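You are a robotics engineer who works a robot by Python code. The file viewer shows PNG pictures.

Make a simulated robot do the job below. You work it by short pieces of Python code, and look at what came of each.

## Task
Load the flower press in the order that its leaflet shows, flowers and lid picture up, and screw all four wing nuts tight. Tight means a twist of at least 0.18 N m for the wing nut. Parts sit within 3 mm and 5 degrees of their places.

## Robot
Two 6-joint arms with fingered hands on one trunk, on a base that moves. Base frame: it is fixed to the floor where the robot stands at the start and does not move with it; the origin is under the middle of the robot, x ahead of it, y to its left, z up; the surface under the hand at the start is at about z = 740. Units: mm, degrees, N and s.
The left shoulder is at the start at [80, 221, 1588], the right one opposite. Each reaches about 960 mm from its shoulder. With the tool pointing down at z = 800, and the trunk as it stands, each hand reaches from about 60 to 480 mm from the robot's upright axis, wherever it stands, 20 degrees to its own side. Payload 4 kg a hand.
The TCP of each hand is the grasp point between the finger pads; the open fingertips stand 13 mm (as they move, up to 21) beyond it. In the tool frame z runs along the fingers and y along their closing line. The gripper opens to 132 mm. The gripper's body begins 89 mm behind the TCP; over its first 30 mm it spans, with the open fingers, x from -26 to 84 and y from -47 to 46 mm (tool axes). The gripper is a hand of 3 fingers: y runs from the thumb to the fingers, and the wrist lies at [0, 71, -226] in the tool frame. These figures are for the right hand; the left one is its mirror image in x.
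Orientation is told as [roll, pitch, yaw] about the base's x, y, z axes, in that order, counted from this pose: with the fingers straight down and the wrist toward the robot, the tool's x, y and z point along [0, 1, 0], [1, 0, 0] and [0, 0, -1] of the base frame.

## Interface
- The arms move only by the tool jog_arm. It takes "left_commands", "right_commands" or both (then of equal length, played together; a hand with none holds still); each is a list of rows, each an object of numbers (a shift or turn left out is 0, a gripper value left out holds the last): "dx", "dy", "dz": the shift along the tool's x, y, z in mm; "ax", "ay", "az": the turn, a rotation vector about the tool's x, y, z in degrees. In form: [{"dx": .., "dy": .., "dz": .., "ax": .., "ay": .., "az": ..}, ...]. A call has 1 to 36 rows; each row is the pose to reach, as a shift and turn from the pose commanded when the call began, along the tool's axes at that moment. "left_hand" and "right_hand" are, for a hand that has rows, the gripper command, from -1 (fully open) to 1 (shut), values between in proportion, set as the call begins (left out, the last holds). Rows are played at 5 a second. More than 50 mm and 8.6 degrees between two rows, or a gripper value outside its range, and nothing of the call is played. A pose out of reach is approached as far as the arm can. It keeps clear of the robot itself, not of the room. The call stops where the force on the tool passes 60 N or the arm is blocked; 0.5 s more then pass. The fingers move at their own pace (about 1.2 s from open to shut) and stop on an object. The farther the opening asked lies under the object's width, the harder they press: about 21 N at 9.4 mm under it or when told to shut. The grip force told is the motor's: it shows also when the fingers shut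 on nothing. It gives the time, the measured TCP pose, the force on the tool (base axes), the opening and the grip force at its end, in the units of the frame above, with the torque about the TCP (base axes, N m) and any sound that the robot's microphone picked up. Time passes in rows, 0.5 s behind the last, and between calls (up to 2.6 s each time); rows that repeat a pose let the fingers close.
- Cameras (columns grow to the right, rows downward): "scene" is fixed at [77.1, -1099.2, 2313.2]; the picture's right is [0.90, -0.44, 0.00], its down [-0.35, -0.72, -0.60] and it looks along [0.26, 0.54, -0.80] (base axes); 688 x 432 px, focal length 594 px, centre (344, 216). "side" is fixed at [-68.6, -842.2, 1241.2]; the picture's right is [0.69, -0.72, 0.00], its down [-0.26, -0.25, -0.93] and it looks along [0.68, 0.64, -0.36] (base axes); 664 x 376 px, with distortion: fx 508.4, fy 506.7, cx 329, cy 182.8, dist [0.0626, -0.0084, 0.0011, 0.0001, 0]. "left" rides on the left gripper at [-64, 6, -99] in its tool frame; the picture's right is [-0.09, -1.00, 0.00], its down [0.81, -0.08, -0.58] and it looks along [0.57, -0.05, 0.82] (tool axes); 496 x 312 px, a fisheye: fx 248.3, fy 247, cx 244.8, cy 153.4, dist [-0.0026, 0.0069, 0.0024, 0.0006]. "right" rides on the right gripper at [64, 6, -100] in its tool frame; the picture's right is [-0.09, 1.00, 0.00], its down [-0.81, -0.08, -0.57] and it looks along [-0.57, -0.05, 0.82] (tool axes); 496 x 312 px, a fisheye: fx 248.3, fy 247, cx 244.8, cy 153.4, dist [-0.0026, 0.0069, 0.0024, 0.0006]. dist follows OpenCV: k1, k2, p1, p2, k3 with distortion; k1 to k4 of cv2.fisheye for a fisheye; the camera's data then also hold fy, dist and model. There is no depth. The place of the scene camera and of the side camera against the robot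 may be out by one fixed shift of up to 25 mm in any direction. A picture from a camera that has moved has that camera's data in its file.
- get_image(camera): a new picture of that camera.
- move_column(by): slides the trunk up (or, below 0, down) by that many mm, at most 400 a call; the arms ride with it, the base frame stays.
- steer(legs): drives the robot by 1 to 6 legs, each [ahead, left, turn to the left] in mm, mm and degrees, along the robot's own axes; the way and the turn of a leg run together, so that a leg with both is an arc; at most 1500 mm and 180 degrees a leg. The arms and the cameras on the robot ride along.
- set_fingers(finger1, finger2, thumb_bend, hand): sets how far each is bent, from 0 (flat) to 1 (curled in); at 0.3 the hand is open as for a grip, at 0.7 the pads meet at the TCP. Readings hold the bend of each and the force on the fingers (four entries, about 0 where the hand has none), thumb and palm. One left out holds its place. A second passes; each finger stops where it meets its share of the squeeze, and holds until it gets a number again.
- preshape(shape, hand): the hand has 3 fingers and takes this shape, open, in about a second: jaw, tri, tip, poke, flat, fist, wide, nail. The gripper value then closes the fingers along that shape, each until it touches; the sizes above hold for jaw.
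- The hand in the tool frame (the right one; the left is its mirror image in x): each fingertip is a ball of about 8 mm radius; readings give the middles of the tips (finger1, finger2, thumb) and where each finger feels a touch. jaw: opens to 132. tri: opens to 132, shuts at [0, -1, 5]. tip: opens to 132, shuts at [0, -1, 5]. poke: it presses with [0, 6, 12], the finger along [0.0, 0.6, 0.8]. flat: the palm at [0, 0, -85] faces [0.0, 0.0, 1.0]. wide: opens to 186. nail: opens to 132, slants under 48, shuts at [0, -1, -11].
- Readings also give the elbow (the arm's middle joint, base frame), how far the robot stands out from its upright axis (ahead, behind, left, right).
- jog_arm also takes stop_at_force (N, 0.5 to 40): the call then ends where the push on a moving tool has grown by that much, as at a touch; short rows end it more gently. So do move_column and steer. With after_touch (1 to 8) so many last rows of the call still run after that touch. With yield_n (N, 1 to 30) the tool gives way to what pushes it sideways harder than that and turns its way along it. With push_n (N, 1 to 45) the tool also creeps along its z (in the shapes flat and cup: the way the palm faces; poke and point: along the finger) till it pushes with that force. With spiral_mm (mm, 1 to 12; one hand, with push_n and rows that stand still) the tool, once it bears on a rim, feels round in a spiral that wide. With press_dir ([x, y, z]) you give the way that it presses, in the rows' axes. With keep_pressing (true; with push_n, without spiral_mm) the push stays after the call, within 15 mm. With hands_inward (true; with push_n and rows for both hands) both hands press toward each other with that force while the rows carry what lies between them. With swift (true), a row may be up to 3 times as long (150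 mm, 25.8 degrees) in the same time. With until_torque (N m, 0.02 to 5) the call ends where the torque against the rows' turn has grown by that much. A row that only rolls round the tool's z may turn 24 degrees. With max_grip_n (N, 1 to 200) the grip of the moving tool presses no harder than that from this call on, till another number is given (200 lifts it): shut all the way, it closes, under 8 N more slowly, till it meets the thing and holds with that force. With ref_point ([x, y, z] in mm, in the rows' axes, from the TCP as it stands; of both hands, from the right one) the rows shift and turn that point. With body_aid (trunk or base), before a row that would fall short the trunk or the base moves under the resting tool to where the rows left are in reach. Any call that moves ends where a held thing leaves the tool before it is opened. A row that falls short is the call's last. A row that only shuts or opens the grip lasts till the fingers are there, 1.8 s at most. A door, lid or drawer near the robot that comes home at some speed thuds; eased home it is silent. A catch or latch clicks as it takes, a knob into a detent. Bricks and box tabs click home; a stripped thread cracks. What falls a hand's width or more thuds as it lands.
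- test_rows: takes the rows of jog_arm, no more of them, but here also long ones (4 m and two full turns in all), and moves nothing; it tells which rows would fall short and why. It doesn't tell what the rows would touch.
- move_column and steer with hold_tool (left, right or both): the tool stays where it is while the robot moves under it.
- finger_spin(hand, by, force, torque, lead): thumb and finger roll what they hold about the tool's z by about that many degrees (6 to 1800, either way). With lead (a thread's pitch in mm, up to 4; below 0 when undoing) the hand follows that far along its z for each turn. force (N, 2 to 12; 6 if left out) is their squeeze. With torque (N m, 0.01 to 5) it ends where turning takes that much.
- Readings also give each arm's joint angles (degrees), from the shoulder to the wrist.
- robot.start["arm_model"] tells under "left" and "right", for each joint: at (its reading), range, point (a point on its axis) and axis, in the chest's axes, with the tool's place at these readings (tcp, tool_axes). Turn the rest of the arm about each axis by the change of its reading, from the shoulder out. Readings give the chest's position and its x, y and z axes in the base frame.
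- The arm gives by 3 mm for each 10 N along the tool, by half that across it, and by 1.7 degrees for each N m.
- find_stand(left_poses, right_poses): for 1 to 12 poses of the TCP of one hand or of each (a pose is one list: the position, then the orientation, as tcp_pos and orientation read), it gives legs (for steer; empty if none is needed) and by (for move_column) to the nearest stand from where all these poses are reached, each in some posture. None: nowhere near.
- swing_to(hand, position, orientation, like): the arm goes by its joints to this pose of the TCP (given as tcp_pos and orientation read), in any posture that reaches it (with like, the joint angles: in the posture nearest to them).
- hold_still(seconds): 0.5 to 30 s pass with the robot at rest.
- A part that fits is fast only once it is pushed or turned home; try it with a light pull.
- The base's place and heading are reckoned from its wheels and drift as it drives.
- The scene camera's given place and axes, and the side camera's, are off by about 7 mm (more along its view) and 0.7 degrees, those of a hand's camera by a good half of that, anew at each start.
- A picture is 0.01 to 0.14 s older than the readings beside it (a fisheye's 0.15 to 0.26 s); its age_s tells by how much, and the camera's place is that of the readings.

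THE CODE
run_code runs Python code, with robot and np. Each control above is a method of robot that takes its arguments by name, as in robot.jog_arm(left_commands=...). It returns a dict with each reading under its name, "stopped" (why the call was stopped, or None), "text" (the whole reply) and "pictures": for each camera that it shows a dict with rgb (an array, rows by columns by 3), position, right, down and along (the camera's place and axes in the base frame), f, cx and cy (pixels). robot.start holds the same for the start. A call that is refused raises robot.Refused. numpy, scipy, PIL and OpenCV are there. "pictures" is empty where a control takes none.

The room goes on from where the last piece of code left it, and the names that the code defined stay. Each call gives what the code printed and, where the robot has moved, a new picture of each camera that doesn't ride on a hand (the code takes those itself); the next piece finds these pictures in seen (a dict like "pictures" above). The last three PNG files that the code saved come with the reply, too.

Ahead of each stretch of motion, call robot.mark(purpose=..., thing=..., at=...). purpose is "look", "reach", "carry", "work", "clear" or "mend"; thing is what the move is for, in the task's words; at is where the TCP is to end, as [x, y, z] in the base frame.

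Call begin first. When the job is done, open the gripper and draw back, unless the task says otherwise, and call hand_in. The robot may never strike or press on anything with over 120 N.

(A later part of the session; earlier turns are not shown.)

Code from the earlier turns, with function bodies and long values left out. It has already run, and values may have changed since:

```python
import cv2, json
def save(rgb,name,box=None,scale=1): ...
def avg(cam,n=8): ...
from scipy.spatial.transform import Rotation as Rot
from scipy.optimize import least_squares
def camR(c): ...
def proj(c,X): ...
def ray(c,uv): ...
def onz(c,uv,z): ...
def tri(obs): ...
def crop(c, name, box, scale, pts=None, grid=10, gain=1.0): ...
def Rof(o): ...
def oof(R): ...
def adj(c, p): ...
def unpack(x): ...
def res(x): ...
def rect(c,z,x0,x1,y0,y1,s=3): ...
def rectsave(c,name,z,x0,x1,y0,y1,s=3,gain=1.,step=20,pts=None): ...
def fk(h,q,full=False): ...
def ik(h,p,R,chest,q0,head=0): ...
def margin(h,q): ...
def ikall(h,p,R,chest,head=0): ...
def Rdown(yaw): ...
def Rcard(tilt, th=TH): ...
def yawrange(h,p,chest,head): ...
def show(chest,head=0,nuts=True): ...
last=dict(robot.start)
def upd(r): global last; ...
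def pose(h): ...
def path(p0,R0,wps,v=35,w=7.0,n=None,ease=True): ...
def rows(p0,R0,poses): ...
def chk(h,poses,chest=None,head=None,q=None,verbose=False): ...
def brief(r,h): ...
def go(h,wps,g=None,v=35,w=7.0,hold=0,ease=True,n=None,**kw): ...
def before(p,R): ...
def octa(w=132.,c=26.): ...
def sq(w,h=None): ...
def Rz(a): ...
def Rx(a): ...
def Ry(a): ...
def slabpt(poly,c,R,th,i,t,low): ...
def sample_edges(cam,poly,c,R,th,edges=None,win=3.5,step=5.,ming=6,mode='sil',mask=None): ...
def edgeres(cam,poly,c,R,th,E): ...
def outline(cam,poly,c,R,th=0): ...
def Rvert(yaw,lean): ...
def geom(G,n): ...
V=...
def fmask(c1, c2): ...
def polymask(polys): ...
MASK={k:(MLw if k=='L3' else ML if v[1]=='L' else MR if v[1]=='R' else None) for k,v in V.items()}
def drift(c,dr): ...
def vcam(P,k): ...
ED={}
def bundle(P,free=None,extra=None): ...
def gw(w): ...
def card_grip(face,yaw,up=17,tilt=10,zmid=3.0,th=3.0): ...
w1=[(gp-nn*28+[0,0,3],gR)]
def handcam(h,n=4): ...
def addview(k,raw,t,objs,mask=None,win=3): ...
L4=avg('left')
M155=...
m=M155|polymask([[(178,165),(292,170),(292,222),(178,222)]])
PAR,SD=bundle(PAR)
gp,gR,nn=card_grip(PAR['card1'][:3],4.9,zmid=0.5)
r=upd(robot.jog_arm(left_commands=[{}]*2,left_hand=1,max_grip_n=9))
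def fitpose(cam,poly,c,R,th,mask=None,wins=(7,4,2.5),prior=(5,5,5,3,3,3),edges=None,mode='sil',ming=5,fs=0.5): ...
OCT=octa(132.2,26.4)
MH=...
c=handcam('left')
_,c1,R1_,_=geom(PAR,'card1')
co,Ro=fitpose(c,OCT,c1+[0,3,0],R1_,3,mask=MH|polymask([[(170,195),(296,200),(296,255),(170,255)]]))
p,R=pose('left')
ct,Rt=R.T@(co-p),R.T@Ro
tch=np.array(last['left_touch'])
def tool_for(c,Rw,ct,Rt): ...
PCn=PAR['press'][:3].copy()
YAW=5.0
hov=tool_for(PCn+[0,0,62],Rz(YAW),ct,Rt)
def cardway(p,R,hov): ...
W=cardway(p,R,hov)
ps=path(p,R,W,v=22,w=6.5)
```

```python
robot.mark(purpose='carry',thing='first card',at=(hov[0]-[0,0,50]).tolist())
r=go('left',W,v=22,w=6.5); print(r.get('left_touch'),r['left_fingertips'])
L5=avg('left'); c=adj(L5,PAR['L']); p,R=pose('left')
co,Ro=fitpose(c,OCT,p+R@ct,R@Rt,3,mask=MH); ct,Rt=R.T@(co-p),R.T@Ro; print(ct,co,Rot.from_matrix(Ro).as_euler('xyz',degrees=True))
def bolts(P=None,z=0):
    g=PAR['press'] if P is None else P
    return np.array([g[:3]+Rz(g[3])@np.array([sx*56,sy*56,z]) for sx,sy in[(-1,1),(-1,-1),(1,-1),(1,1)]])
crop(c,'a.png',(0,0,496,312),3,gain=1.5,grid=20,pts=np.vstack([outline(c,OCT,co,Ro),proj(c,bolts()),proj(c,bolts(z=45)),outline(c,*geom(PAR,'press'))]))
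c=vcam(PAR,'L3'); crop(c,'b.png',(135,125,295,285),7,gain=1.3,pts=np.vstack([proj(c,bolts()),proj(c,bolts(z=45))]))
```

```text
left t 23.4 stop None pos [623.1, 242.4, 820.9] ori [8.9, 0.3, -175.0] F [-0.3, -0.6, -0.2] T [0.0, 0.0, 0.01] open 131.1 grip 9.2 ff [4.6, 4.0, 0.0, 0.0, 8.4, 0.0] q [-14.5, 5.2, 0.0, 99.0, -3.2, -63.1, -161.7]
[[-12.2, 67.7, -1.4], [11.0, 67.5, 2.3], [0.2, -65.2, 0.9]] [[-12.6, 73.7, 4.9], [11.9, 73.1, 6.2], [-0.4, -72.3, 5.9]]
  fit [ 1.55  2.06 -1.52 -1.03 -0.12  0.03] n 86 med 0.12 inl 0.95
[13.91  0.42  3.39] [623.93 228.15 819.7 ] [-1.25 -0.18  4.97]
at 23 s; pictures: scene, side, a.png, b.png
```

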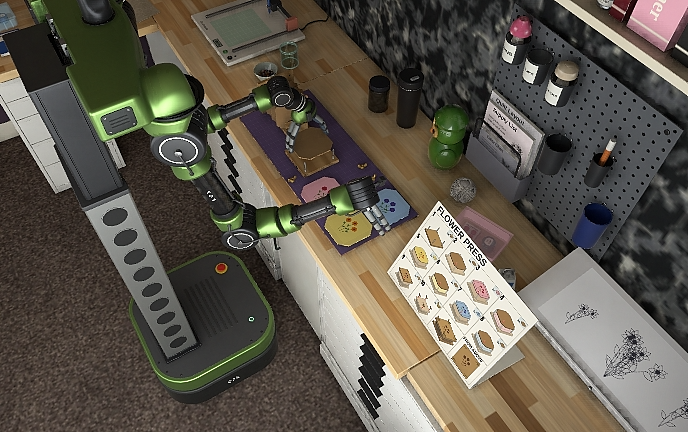

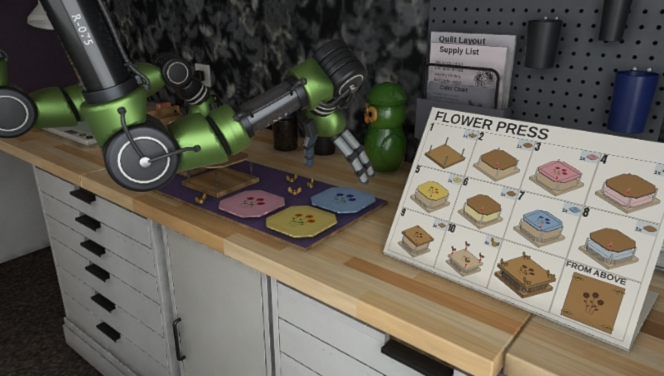

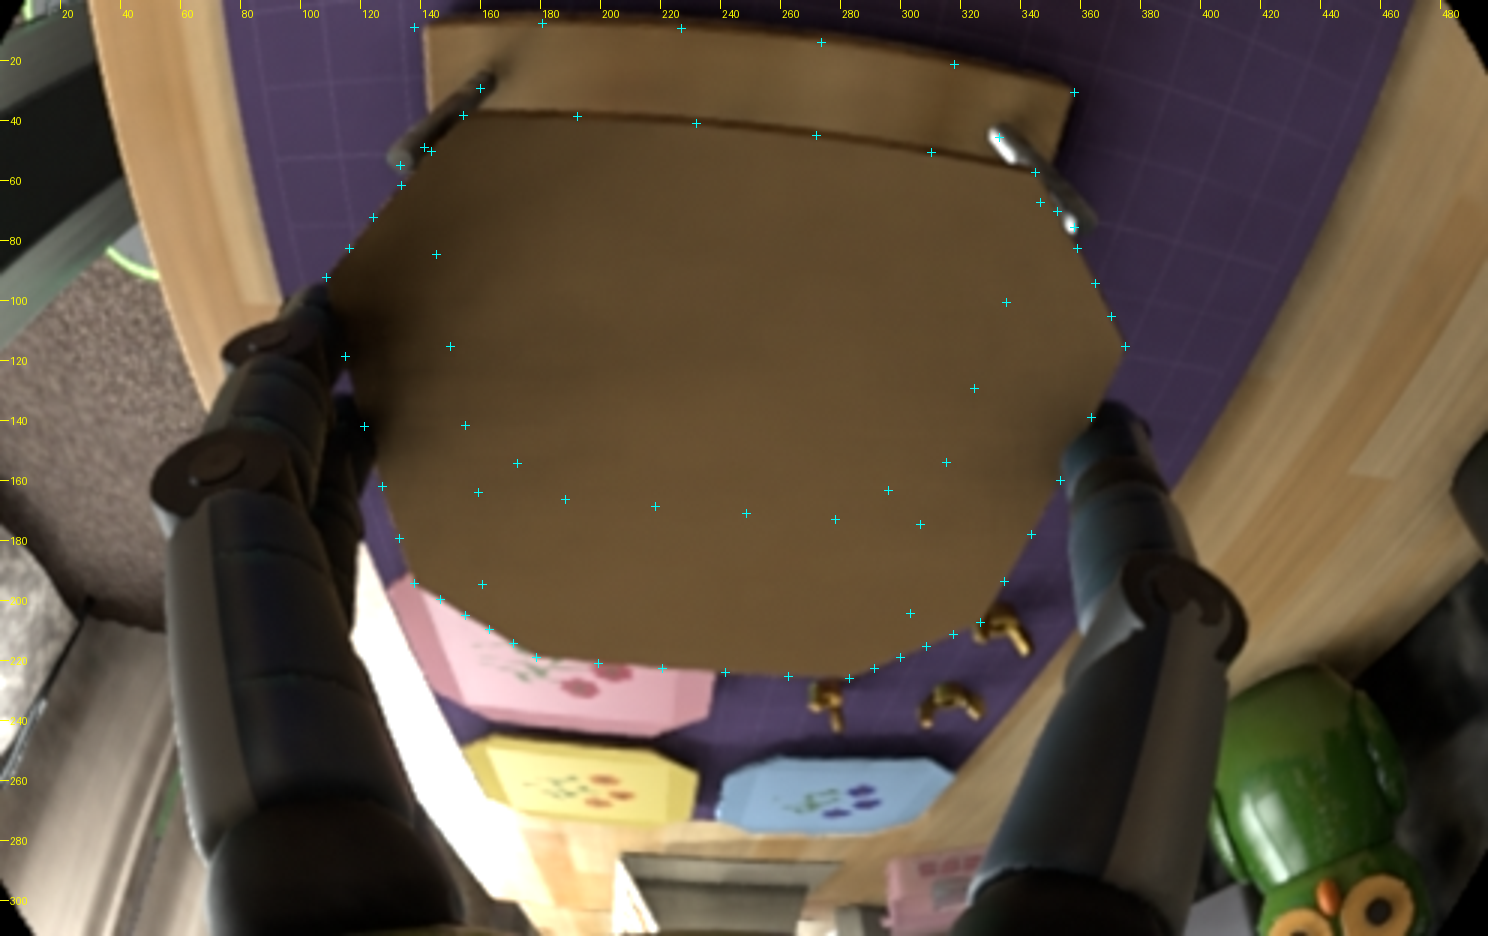

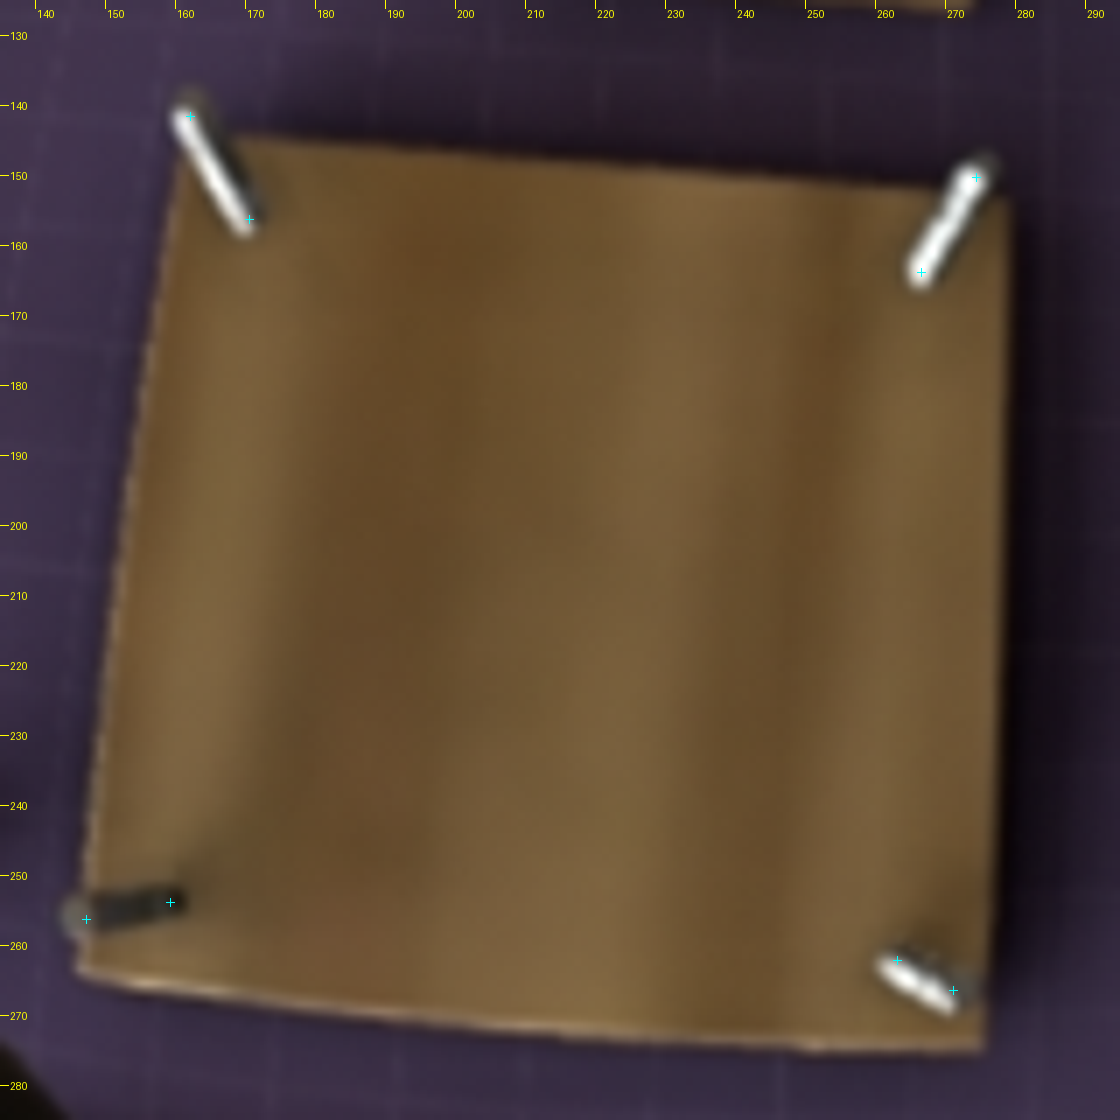

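```python
def objmask(cam,poly,c,R,grow=4):
    m=np.zeros((312,496),np.uint8); cv2.fillPoly(m,[np.round(outline(cam,poly,c,R)).astype(np.int32)],1)
    return cv2.dilate(m,np.ones((2*grow+1,2*grow+1),np.uint8))>0
c=adj(L5,PAR['L'])
addview('L5',L5,'L',['press','mat'],MH|objmask(c,OCT,co,Ro),win=4)
PAR['held']=np.r_[co,Rot.from_matrix(Ro).as_euler('xyz',degrees=True)]
E5=sample_edges(c,OCT,co,Ro,3,win=2.5,mask=MH|polymask([[(120,20),(170,20),(170,62),(120,62)],[(325,35),(372,35),(372,85),(325,85)]]))
p5,R5=pose('left'); tch5=p5+np.array(last['left_touch'])@R5.T
PAR['bolt']=np.array([56,47.5])
BOBS=[('L3',0,(162,140.3)),('L3',1,(146,256)),('L3',2,(272,266.7)),('L3',3,(274.7,149.5)),('L5',0,(133.3,52.7)),('L5',3,(360.5,74)),('L4',3,(302,253))]
def extra(Q):
    cam=vcam(Q,'L5'); cq=Q['held'][:3]; Rq=Rot.from_euler('xyz',Q['held'][3:],degrees=True).as_matrix()
    e=edgeres(cam,octa(*Q['dims'][:2]),cq,Rq,3,E5)/0.35; r=[0.6*np.sign(e)*np.sqrt(4*np.log1p(e*e/4))]
    t=(tch5-cq)@Rq; r+=[(t[:,2]+0.5)/0.8,[((t[0,0]+t[1,0])/2+t[2,0])/2/0.5]]
    for k,i,uv in BOBS:
        sx,sy=[(-1,1),(-1,-1),(1,-1),(1,1)][i]; b=Q['press'][:3]+Rz(Q['press'][3])@np.array([sx*Q['bolt'][0],sy*Q['bolt'][0],Q['bolt'][1]])
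        r.append((proj(vcam(Q,k),b)[0]-uv)/0.6)
    return np.concatenate(r)
for it in range(2):
    PAR,SD=bundle(PAR,extra=extra)
    ED['L5']={n:sample_edges(vcam(PAR,'L5'),*geom(PAR,n),win=2.5,mask=MASK['L5']) for n in V['L5'][3]}
for k in('L','R','press','held','bolt','card1','mat','pink','yellow','blue','vL5','dims'): print(k,PAR[k],SD[k])
c=vcam(PAR,'L5'); crop(c,'a.png',(110,0,390,110),5,gain=1.8,grid=20,pts=np.vstack([proj(c,bolts()),proj(c,bolts(z=PAR['bolt'][1])),outline(c,*geom(PAR,'press'))]))
print(extra(PAR)[-18:])
```

```text
L [-0.56  1.1  -6.8   0.05  0.4  -0.03] [0.53 0.47 0.52 0.07 0.07 0.09]
R [-1.67 -3.2  -5.19  0.11 -0.01 -0.07] [0.8  0.89 0.73 0.11 0.09 0.1 ]
press [624.08 225.23 760.95   4.96] [0.44 0.49 0.62 0.12]
held [623.15 228.87 820.98  -1.04  -0.29   4.85] [0.41 0.52 0.39 0.16 0.16 0.26]
bolt [57.5  43.38] [0.18 0.53]
card1 [633.71 353.44 826.3    4.8    0.01] [0.5  0.51 0.56 0.15 0.15]
mat [649.09 181.75 749.51   4.88] [0.47 0.65 0.58 0.09]
pink [585.68  46.43 761.14   4.93] [0.53 0.6  0.58 0.3 ]
yellow [ 598.88 -106.39  761.4     4.92] [0.66 0.71 0.6  0.24]
blue [746.51 -93.83 761.19   4.97] [0.68 0.72 0.64 0.27]
vL5 [-0.57  0.2  -0.87  0.14  0.07  0.07] [0.45 0.48 0.54 0.08 0.09 0.09]
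dims [132.41  26.47 140.67   2.58   9.45 300.2  718.81] [0.24 0.11 0.3  0.27 0.48 0.56 1.17]
[ 0.46 -0.16 -0.24 -0.22 -1.01  0.46  0.24  2.25  0.63  1.62  1.4  -0.06  0.89  0.72 -1.37  0.24  0.65  0.27]
at 23 s; pictures: a.png
```

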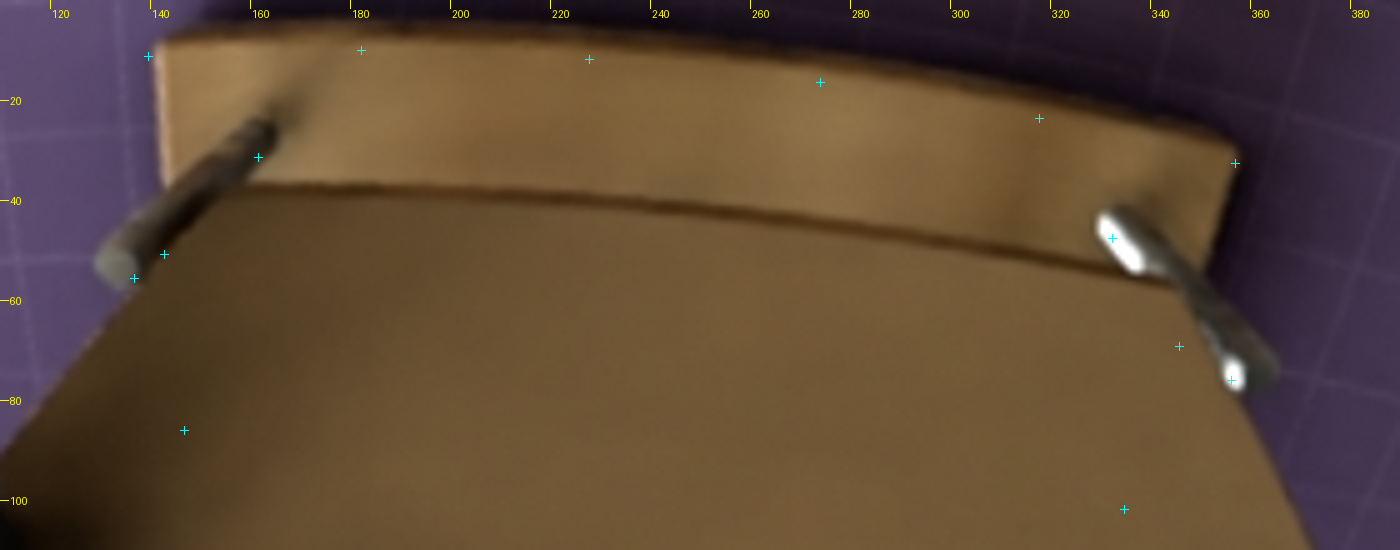

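```python
c=vcam(PAR,'L5')
for n,E in ED['L5'].items():
    rr=edgeres(c,*geom(PAR,n),E)
    for i in np.unique(E[:,0]): print(n,i,E[E[:,0]==i,2][0],rr[E[:,0]==i])
print(c['position'])
for k in('L0','L1','L2','L3','L4'):
    c=vcam(PAR,k); E=ED[k]['press']; rr=edgeres(c,*geom(PAR,'press'),E); print(k,[(int(i),int(E[E[:,0]==i,2][0]),round(float(np.median(rr[E[:,0]==i])),2)) for i in np.unique(E[:,0])],PAR['v'+k])
c=vcam(PAR,'L5'); print(L5['rgb'][0:14,200].round(), L5['rgb'][32:46,200].round())
```

```text
press 1.0 1.0 [ 0.31  0.43 -0.07 -0.04 -0.1  -0.19 -0.03 -0.04 -0.25 -0.26  0.   -0.25 -0.59 -0.18]
press 2.0 0.0 [-0.97]
mat 0.0 0.0 [-0.89 -0.33 -0.38 -0.31 -0.35 -0.22 -0.25 -0.21 -0.19]
mat 2.0 0.0 [-0.35 -0.39  0.09  0.04 -0.26 -0.27  0.  ]
mat 3.0 0.0 [ 0.33  0.41  0.55  0.39  1.2  -0.03 -0.36  0.88]
[608.96 325.33 916.14]
L0 [(1, 0, 0.17)] [-0.25 -0.95  0.93 -0.14  0.03 -0.06]
L1 [(0, 0, 0.07), (1, 0, 0.07), (2, 1, -0.0), (3, 1, -0.17)] [ 0.12  0.2  -0.47  0.19  0.04  0.05]
L2 [(0, 0, -0.03), (1, 0, 0.07), (2, 0, 0.12), (3, 0, 0.14)] [-0.18  0.32  0.8  -0.   -0.1   0.  ]
L3 [(0, 0, 0.07), (1, 0, 0.17), (2, 0, 0.06), (3, 0, 0.17)] [ 0.96  0.57 -0.47 -0.15  0.02 -0.05]
L4 [(0, 0, -0.3), (1, 0, -0.26)] [-0.12 -0.25 -0.19 -0.03  0.03 -0.02]
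[[13. 10. 16.]
 [12.  8. 14.]
 [12.  8. 12.]
 [16.  9. 11.]
 [26. 16. 13.]
 [33. 21. 13.]
 [37. 23. 11.]
 [44. 29. 13.]
 [56. 40. 22.]
 [69. 52. 32.]
 [72. 54. 34.]
 [72. 54. 33.]
 [72. 55. 34.]
 [73. 56. 34.]] [[71. 53. 32.]
 [71. 54. 33.]
 [72. 54. 33.]
 [74. 55. 35.]
 [70. 52. 33.]
 [54. 38. 20.]
 [46. 30. 13.]
 [48. 32. 16.]
 [52. 37. 21.]
 [55. 41. 26.]
 [55. 42. 26.]
 [55. 42. 26.]
 [55. 42. 26.]
 [55. 42. 25.]]
at 23 s; pictures: none, as the robot has not moved
```

```python
for it in range(2):
    ED['L5']['press']=sample_edges(vcam(PAR,'L5'),*geom(PAR,'press'),win=4,mask=MASK['L5'],mode='top',step=3)
    PAR,SD=bundle(PAR,extra=extra)
for k in('L','R','press','held','bolt','card1','mat','pink','yellow','blue','vL5','dims'): print(k,PAR[k],SD[k])
def bolts(P=None,z=0,a=None):
    g=PAR['press'] if P is None else P; a=a or PAR['bolt'][0]
    return np.array([g[:3]+Rz(g[3])@np.array([sx*a,sy*a,z]) for sx,sy in[(-1,1),(-1,-1),(1,-1),(1,1)]])
c=vcam(PAR,'L5'); crop(c,'a.png',(110,0,390,110),5,gain=1.8,grid=20,pts=np.vstack([proj(c,bolts()),proj(c,bolts(z=PAR['bolt'][1])),outline(c,*geom(PAR,'press'))]))
print(extra(PAR)[-18:])
c=vcam(PAR,'S'); crop(c,'b.png',(170,140,270,215),12,gain=1.8,pts=np.vstack([proj(c,bolts()),proj(c,bolts(z=PAR['bolt'][1]))]))
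```

```text
L [-0.59  1.19 -6.16  0.06  0.39 -0.05] [0.53 0.46 0.52 0.07 0.07 0.09]
R [-1.94 -3.47 -4.92  0.1   0.   -0.08] [0.8  0.89 0.73 0.11 0.09 0.1 ]
press [624.03 225.71 760.42   4.98] [0.44 0.49 0.58 0.12]
held [623.3  227.74 820.78  -1.01  -0.27   4.86] [0.41 0.52 0.39 0.16 0.15 0.26]
bolt [56.71 45.55] [0.18 0.46]
card1 [633.61 353.95 825.77   4.82   0.01] [0.5  0.51 0.55 0.15 0.15]
mat [649.05 182.08 749.25   4.89] [0.47 0.64 0.58 0.09]
pink [585.68  46.79 760.69   4.94] [0.53 0.59 0.58 0.3 ]
yellow [ 598.92 -106.07  760.98    4.93] [0.66 0.71 0.6  0.24]
blue [746.57 -93.49 760.76   4.98] [0.68 0.71 0.64 0.27]
vL5 [-0.58  0.78 -0.58  0.13  0.06  0.06] [0.44 0.48 0.54 0.08 0.09 0.09]
dims [132.44  26.48 140.72   2.58   9.5  300.1  718.84] [0.24 0.11 0.3  0.27 0.47 0.56 1.16]
[ 0.69  0.09  0.06 -0.31 -0.76  0.4   0.56  1.36  0.12  0.66  0.86 -0.2   0.52  0.43 -0.64  0.06  0.5   0.06]
at 23 s; pictures: a.png, b.png
```

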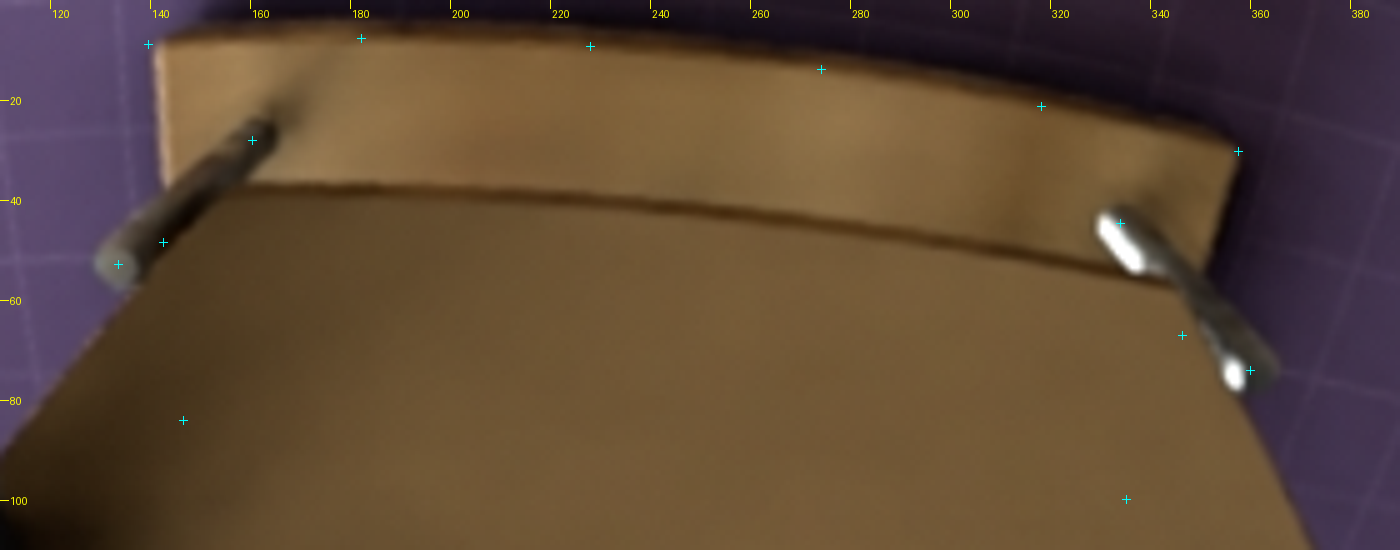

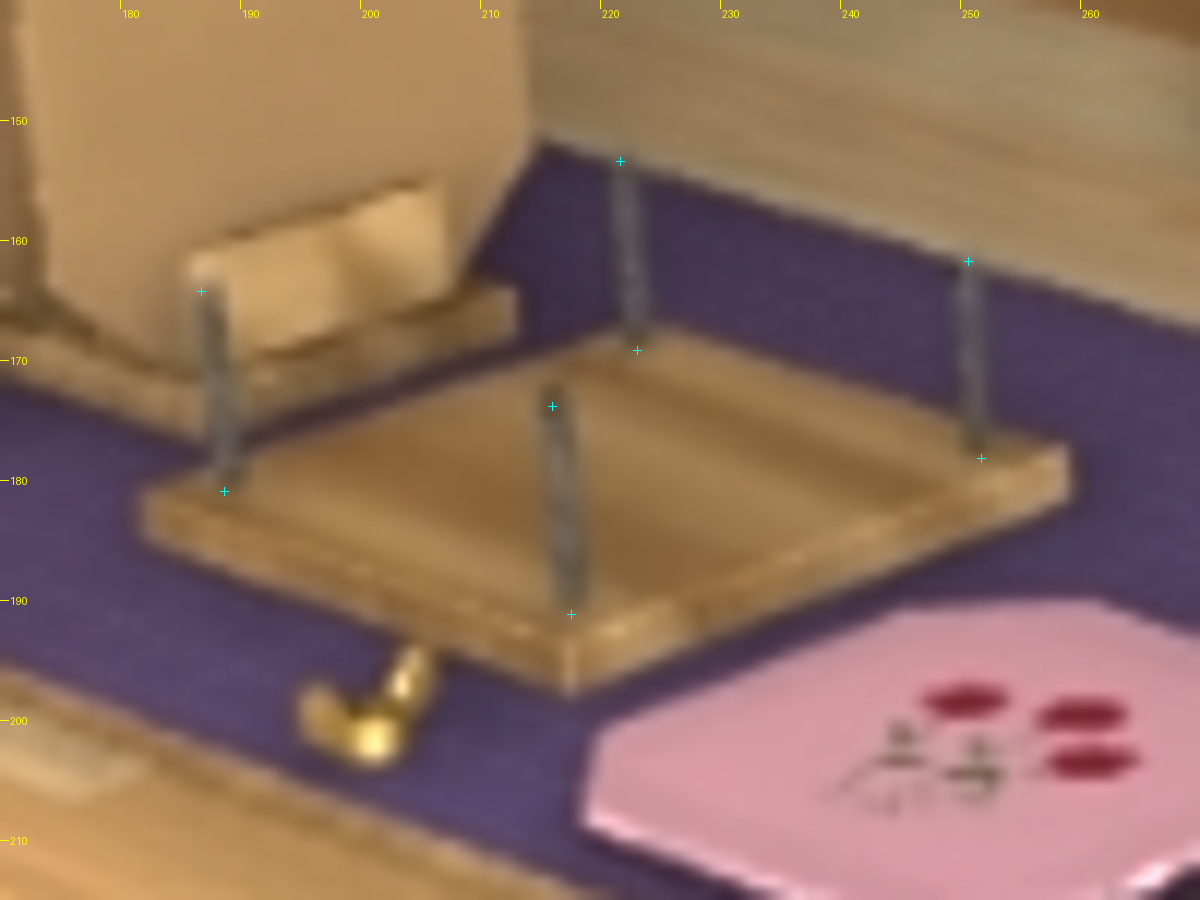

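```python
ch=PAR['held'][:3]; Rh=Rot.from_euler('xyz',PAR['held'][3:],degrees=True).as_matrix()
p,R=pose('left'); ct,Rt=R.T@(ch-p),R.T@Rh; print(ct)
PCn=PAR['press'][:3].copy()
a=tool_for(PCn+[0,0,54],Rz(YAW),ct,Rt); b=tool_for(PCn+[0,0,8],Rz(YAW),ct,Rt)
ps=[a,a]+[(a[0]+(b[0]-a[0])*t,a[1]) for t in np.linspace(0.1,1,10)]
r=upd(robot.jog_arm(left_commands=rows(p,R,ps),stop_at_force=2.5)); brief(r,'left'); print(r.get('left_touch'),r['left_fingertips'])
p,R=pose('left'); print('card',p+R@ct,'tips',p+np.array(r['left_fingertips'])@R.T)
c=handcam('left'); crop(c,'a.png',(0,0,496,312),3,gain=1.5,grid=20,pts=np.vstack([outline(c,OCT,p+R@ct,R@Rt),proj(c,bolts(z=45.5))]))
```

```text
[14.43  1.08  2.38]
left t 26.7 stop stopped in row 12 (left hand): the force on the tool changed by as much as was asked; the commanded pose now lies on the row's line, as far along as the tool got pos [625.4, 239.7, 773.0] ori [7.7, -0.3, -175.0] F [0.2, -0.7, 1.0] T [0.03, 0.08, 0.0] open 131.0 grip 9.0 ff [4.7, 4.2, 0.1, 0.0, 7.8, 0.1] q [-15.4, 5.4, 0.0, 90.8, -5.1, -56.0, -160.3]
[[-12.0, 68.5, 0.7], [11.6, 66.8, 2.1], [0.5, -65.1, 0.9]] [[-12.1, 73.6, 5.5], [11.9, 73.1, 6.2], [-0.4, -72.3, 5.9]]
card [625.6  225.05 772.58] tips [[551.06 244.49 766.31]
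 [553.66 220.75 768.83]
 [697.43 245.61 766.72]]
at 27 s; pictures: scene, side, a.png
```

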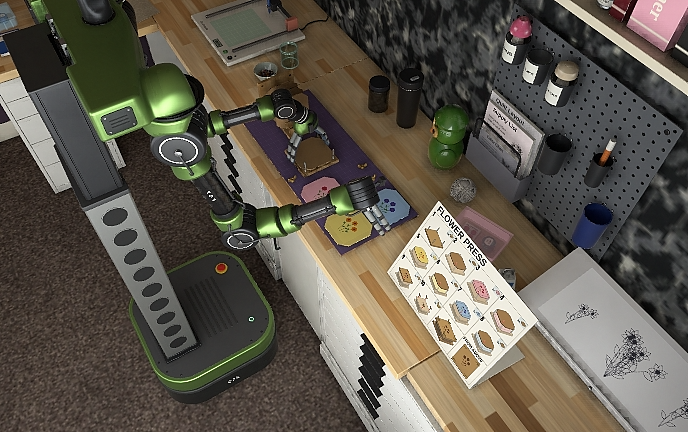

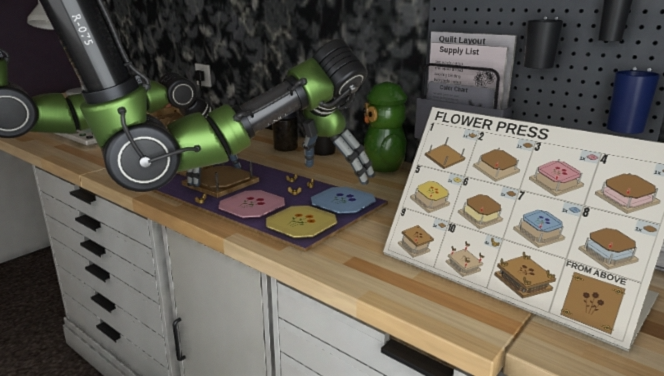

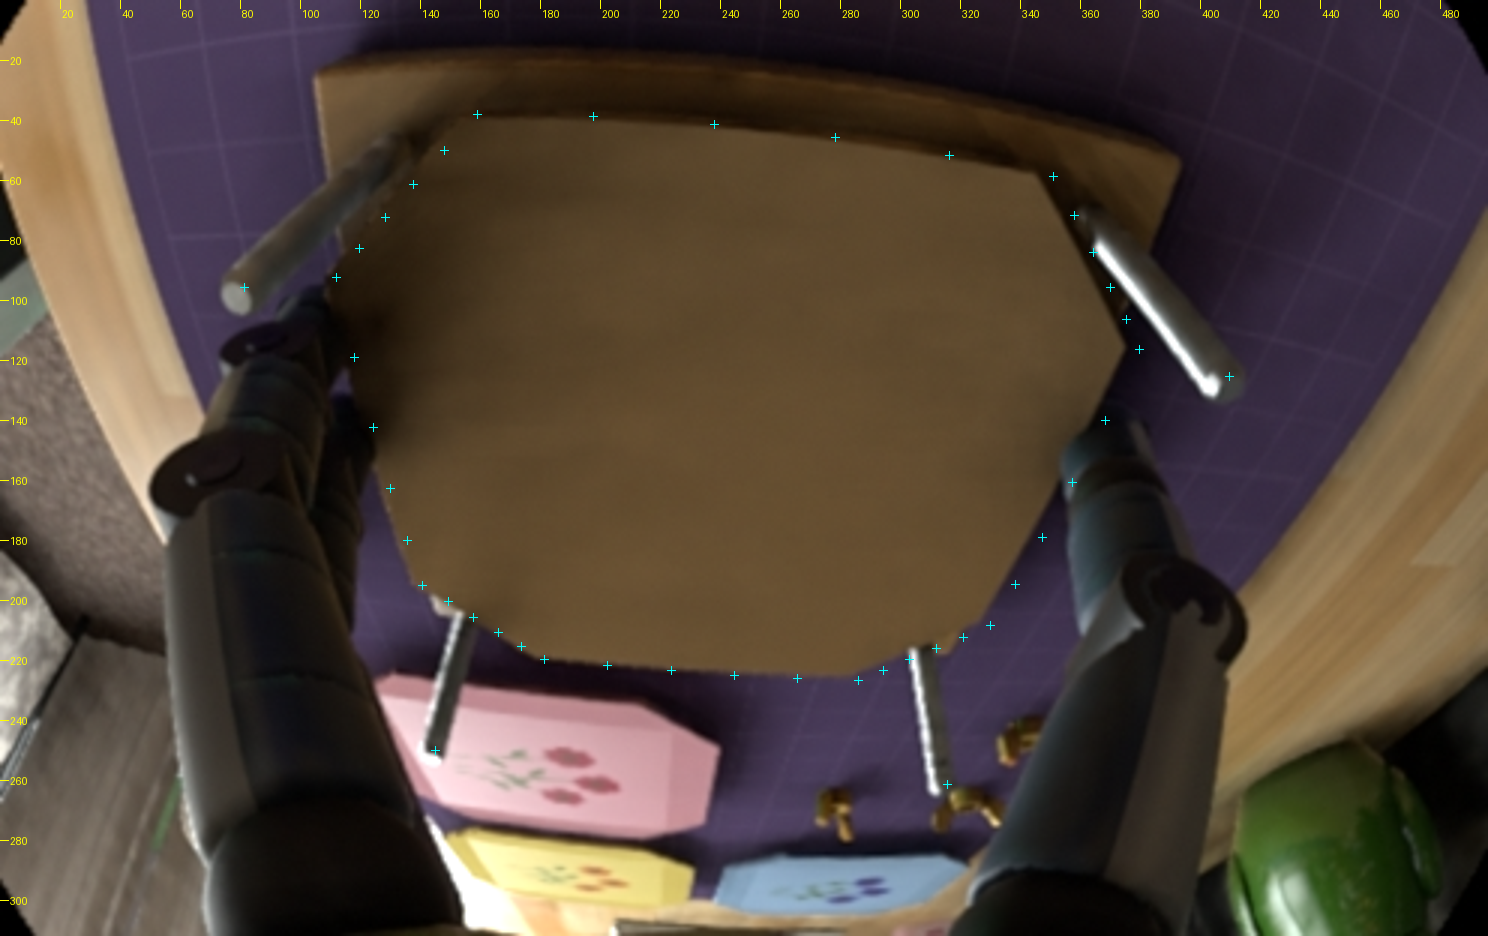

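```python
L6=avg('left',6); ST6=dict(last)
robot.mark(purpose='clear',thing='first card',at=(p+[0,0,60]).tolist())
r=upd(robot.jog_arm(left_commands=[{}]*2,left_hand=gw(150))); brief(r,'left'); print(r['left_fingertips'])
L7=avg('left',6); c=adj(L7,PAR['L'])
M150=polymask([[(62,95),(104,95),(112,140),(108,200),(135,260),(158,312),(60,312),(25,170)],[(368,135),(410,135),(435,215),(405,312),(310,312),(366,215)]])
co,Ro=fitpose(c,OCT,PCn+[0,0,3],Rz(5),3,mask=M150,prior=(5,5,.5,.3,.3,3),mode='top'); print(co,Rot.from_matrix(Ro).as_euler('xyz',degrees=True))
crop(c,'a.png',(0,0,496,312),3,gain=1.6,grid=20,pts=np.vstack([outline(c,OCT,co,Ro),proj(c,bolts(z=45.5)),outline(c,*geom(PAR,'press'))]))
crop(L6,'b.png',(60,70,170,270),6,gain=1.6)
crop(L6,'c.png',(290,100,430,280),6,gain=1.6)
```

```text
left t 28.2 stop None pos [624.7, 239.7, 772.9] ori [7.7, -0.1, -175.1] F [0.1, 0.0, -0.1] T [0.01, -0.04, -0.01] open 148.7 grip 0.0 ff [0.0, 0.1, 0.0, 0.0, 0.0, 0.1] q [-15.4, 5.4, 0.0, 90.6, -5.2, -55.7, -160.2]
[[-11.7, 82.2, -0.5], [12.3, 81.6, -0.7], [0.0, -83.4, -1.3]]
  fit [ 0.38 -0.43  0.63 -0.08 -0.1  -0.44] n 93 med 0.18 inl 0.84
[624.45 225.31 764.04] [-0.08 -0.1   4.56]
at 28 s; pictures: scene, side, a.png, b.png, c.png
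```

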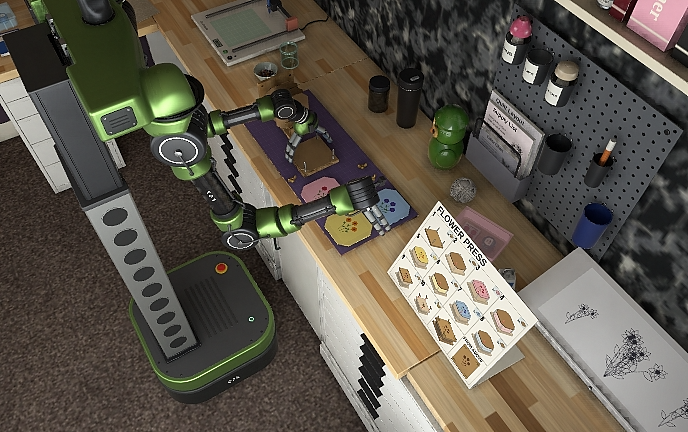

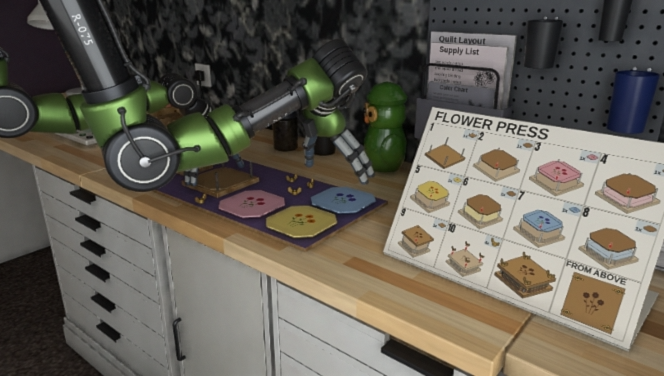

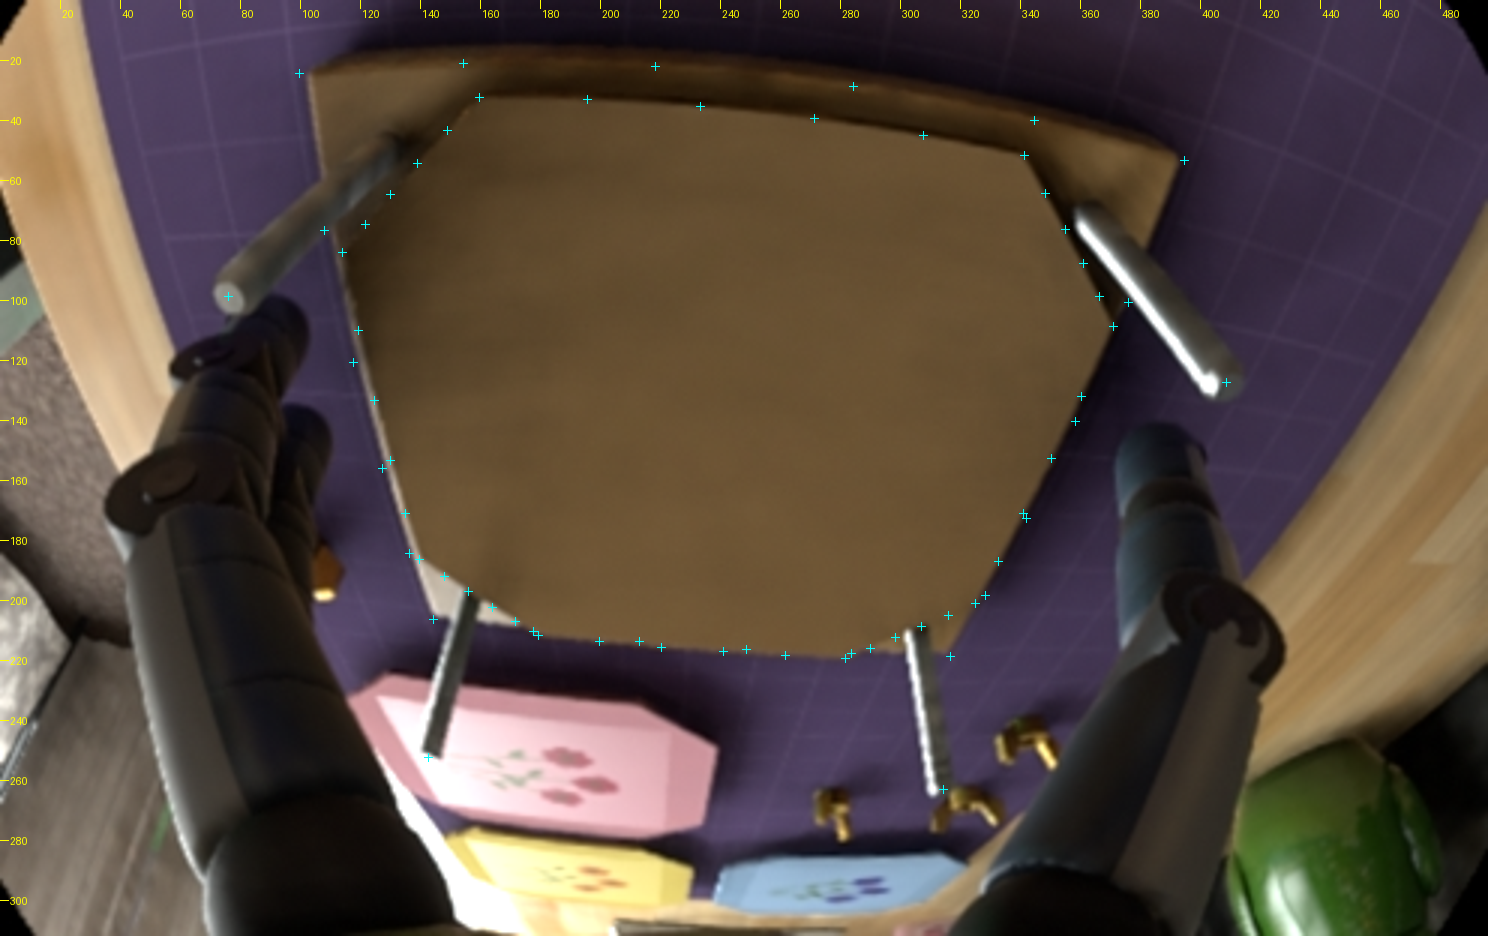

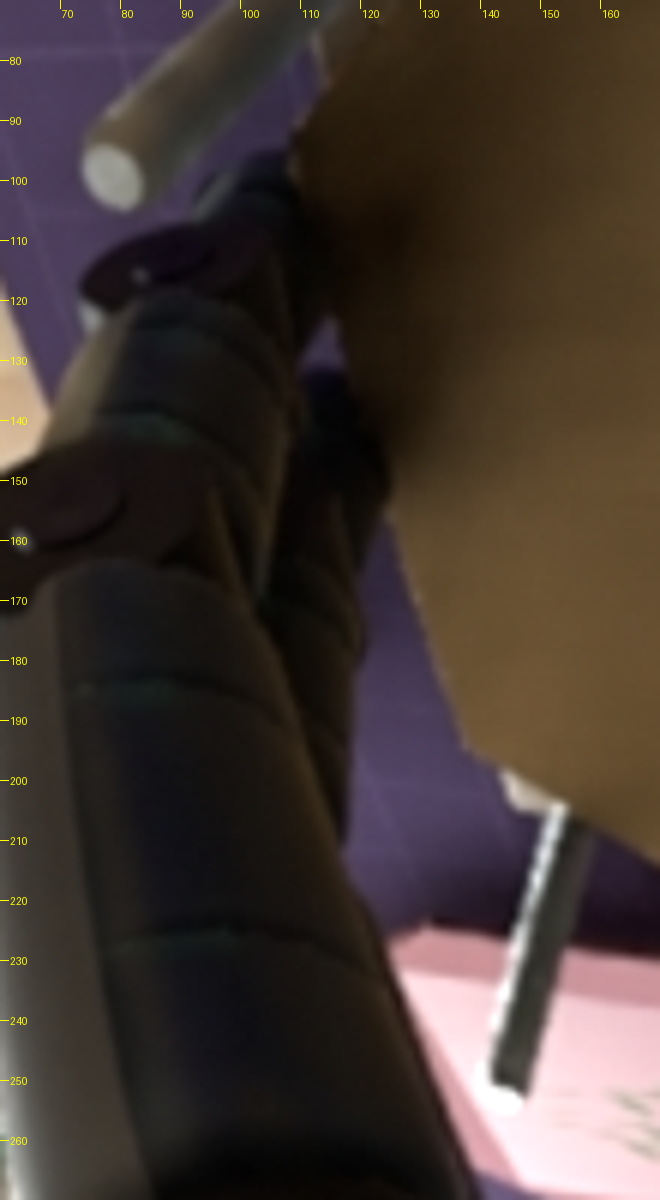

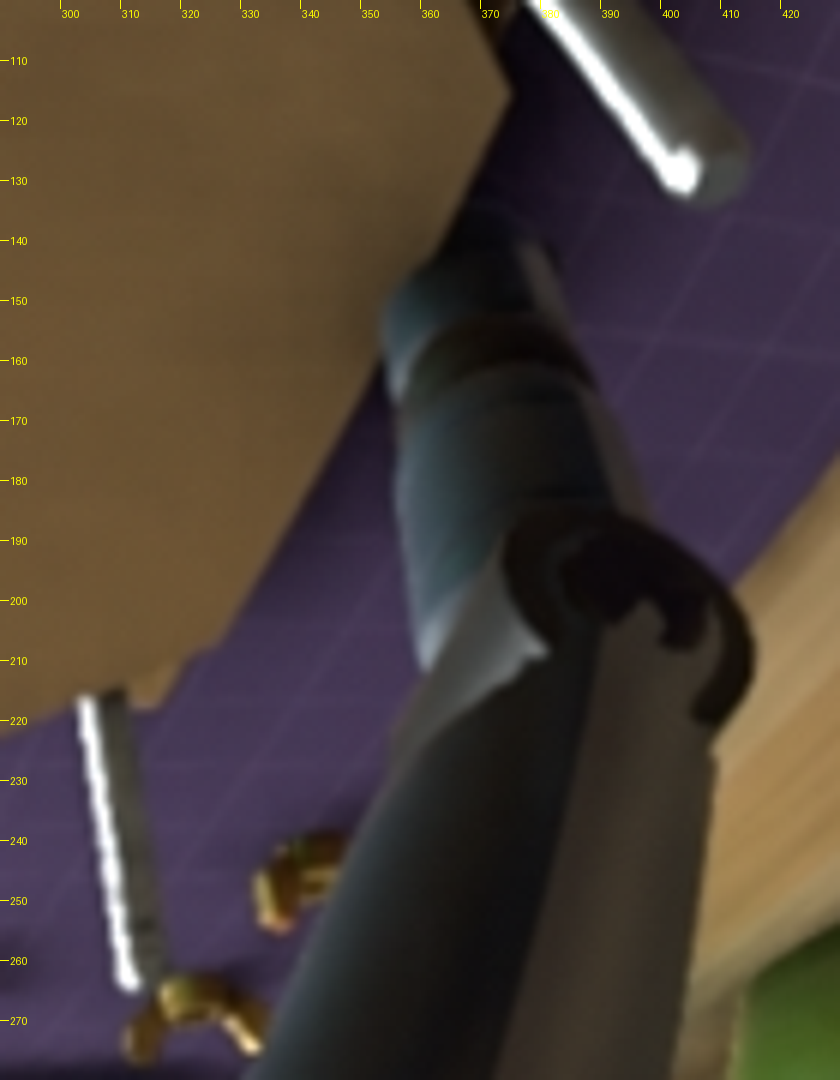

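```python
robot.mark(purpose='reach',thing='pink blotter',at=[586,47,765])
p,R=pose('left'); pk=PAR['pink'][:3].copy(); Rp=Rdown(185)
gp=pk+[0,0,4.5]+Rz(5)@[0.6,0,0]
W=[(p+[0,0,38],R),(np.array([618,200,832.]),Rp),(np.array([592,85,825.]),Rp),(gp+[0,0,24],Rp)]
chk('left',path(p,R,W,v=28))
r=go('left',W,v=28)
c=handcam('left'); co,Ro=fitpose(c,OCT,pk,Rz(5),3,mask=M150,prior=(5,5,1,.3,.3,3),wins=(5,3)); print(co,Rot.from_matrix(Ro).as_euler('xyz',degrees=True))
crop(c,'a.png',(0,0,496,312),3,gain=1.3,grid=20,pts=outline(c,OCT,co,Ro))
```

```text
left 12 rows; margin 10.8 err 0.0 max step 6.6 end [ -43.   15.   80.  -28.  -67. -132.]
left t 31.6 stop None pos [587.1, 46.7, 788.4] ori [0.0, 0.2, -174.7] F [0.0, 0.0, -0.5] T [0.0, -0.01, -0.04] open 148.2 grip 0.1 ff [0.0, 0.0, 0.1, 0.0, 0.1, 0.0] q [-43.7, 15.2, 0.0, 80.9, -29.2, -67.6, -131.4]
  fit [-0.52  0.22 -0.6  -0.22  0.07 -0.17] n 98 med 0.08 inl 1.0
[585.15  46.96 760.09] [-0.22  0.07  4.83]
at 32 s; pictures: scene, side, a.png
```

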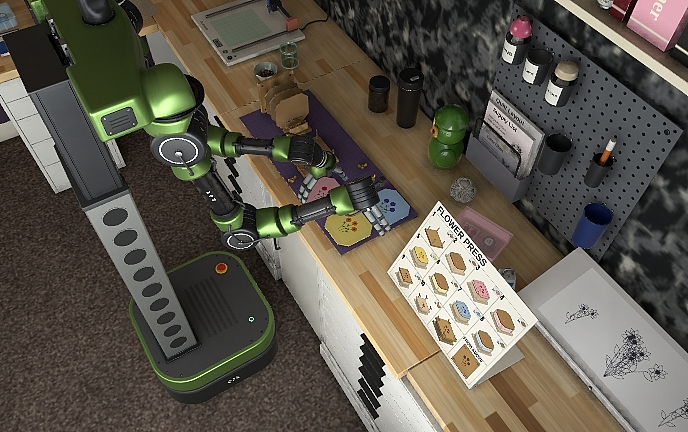

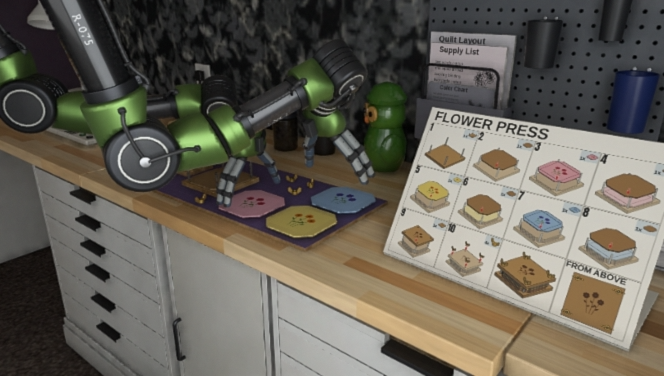

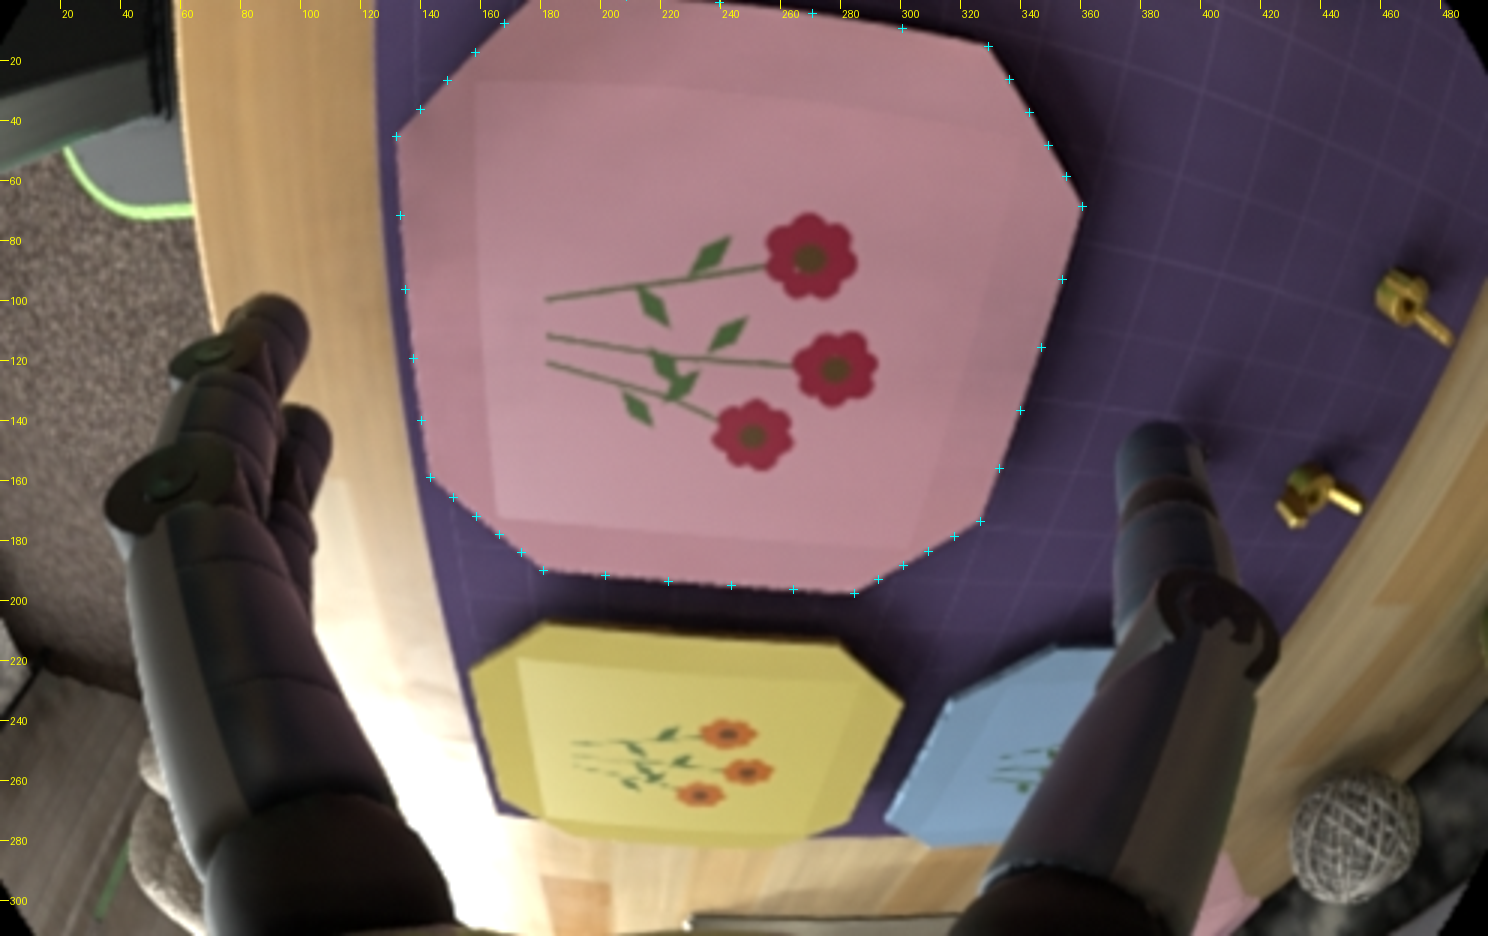

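```python
L8=avg('left',6)
gp=np.array([585.4,46.9,760.3+4.0])+Rz(5)@[0.5,0,0]
r=go('left',[(gp,Rp)],v=14)
r=upd(robot.jog_arm(left_commands=[{}]*2,left_hand=1,max_grip_n=9)); brief(r,'left'); print(r.get('left_touch'),r['left_fingertips'])
c=handcam('left'); co,Ro=fitpose(c,OCT,pk,Rz(5),3,mask=MH,prior=(5,5,2,2,2,3),wins=(5,3)); print(co,Rot.from_matrix(Ro).as_euler('xyz',degrees=True))
p,R=pose('left'); ct,Rt=R.T@(co-p),R.T@Ro; print(ct)
crop(c,'a.png',(0,0,496,312),3,gain=1.3,grid=20,pts=outline(c,OCT,co,Ro))
```

```text
left t 32.9 stop None pos [587.3, 47.3, 765.3] ori [0.0, 0.2, -174.7] F [-0.6, 0.0, 0.5] T [0.05, 0.0, -0.03] open 148.2 grip 0.0 ff [0.0, 0.0, 0.0, 0.0, 0.0, 0.1] q [-43.6, 15.3, 0.0, 76.9, -30.0, -64.2, -129.4]
left t 34.4 stop None pos [587.3, 47.3, 765.8] ori [0.0, 0.3, -174.7] F [-0.4, 1.0, 2.4] T [0.02, -0.05, 0.01] open 127.7 grip 9.5 ff [4.3, 3.7, 0.1, 0.1, 7.9, 0.0] q [-43.6, 15.2, 0.0, 77.0, -30.0, -64.2, -129.4]
[[-11.1, 66.8, 5.0], [12.4, 66.9, 5.1], [-0.5, -65.0, 7.4]] [[-11.7, 73.0, 5.0], [12.5, 72.9, 5.1], [-0.2, -70.3, 4.2]]
  fit [-1.56  1.02 -1.35 -0.12  0.2  -0.25] n 90 med 0.07 inl 0.97
[584.04  47.67 759.34] [-0.12  0.2   4.75]
[-0.67  3.25  6.44]
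at 34 s; pictures: scene, side, a.png
```

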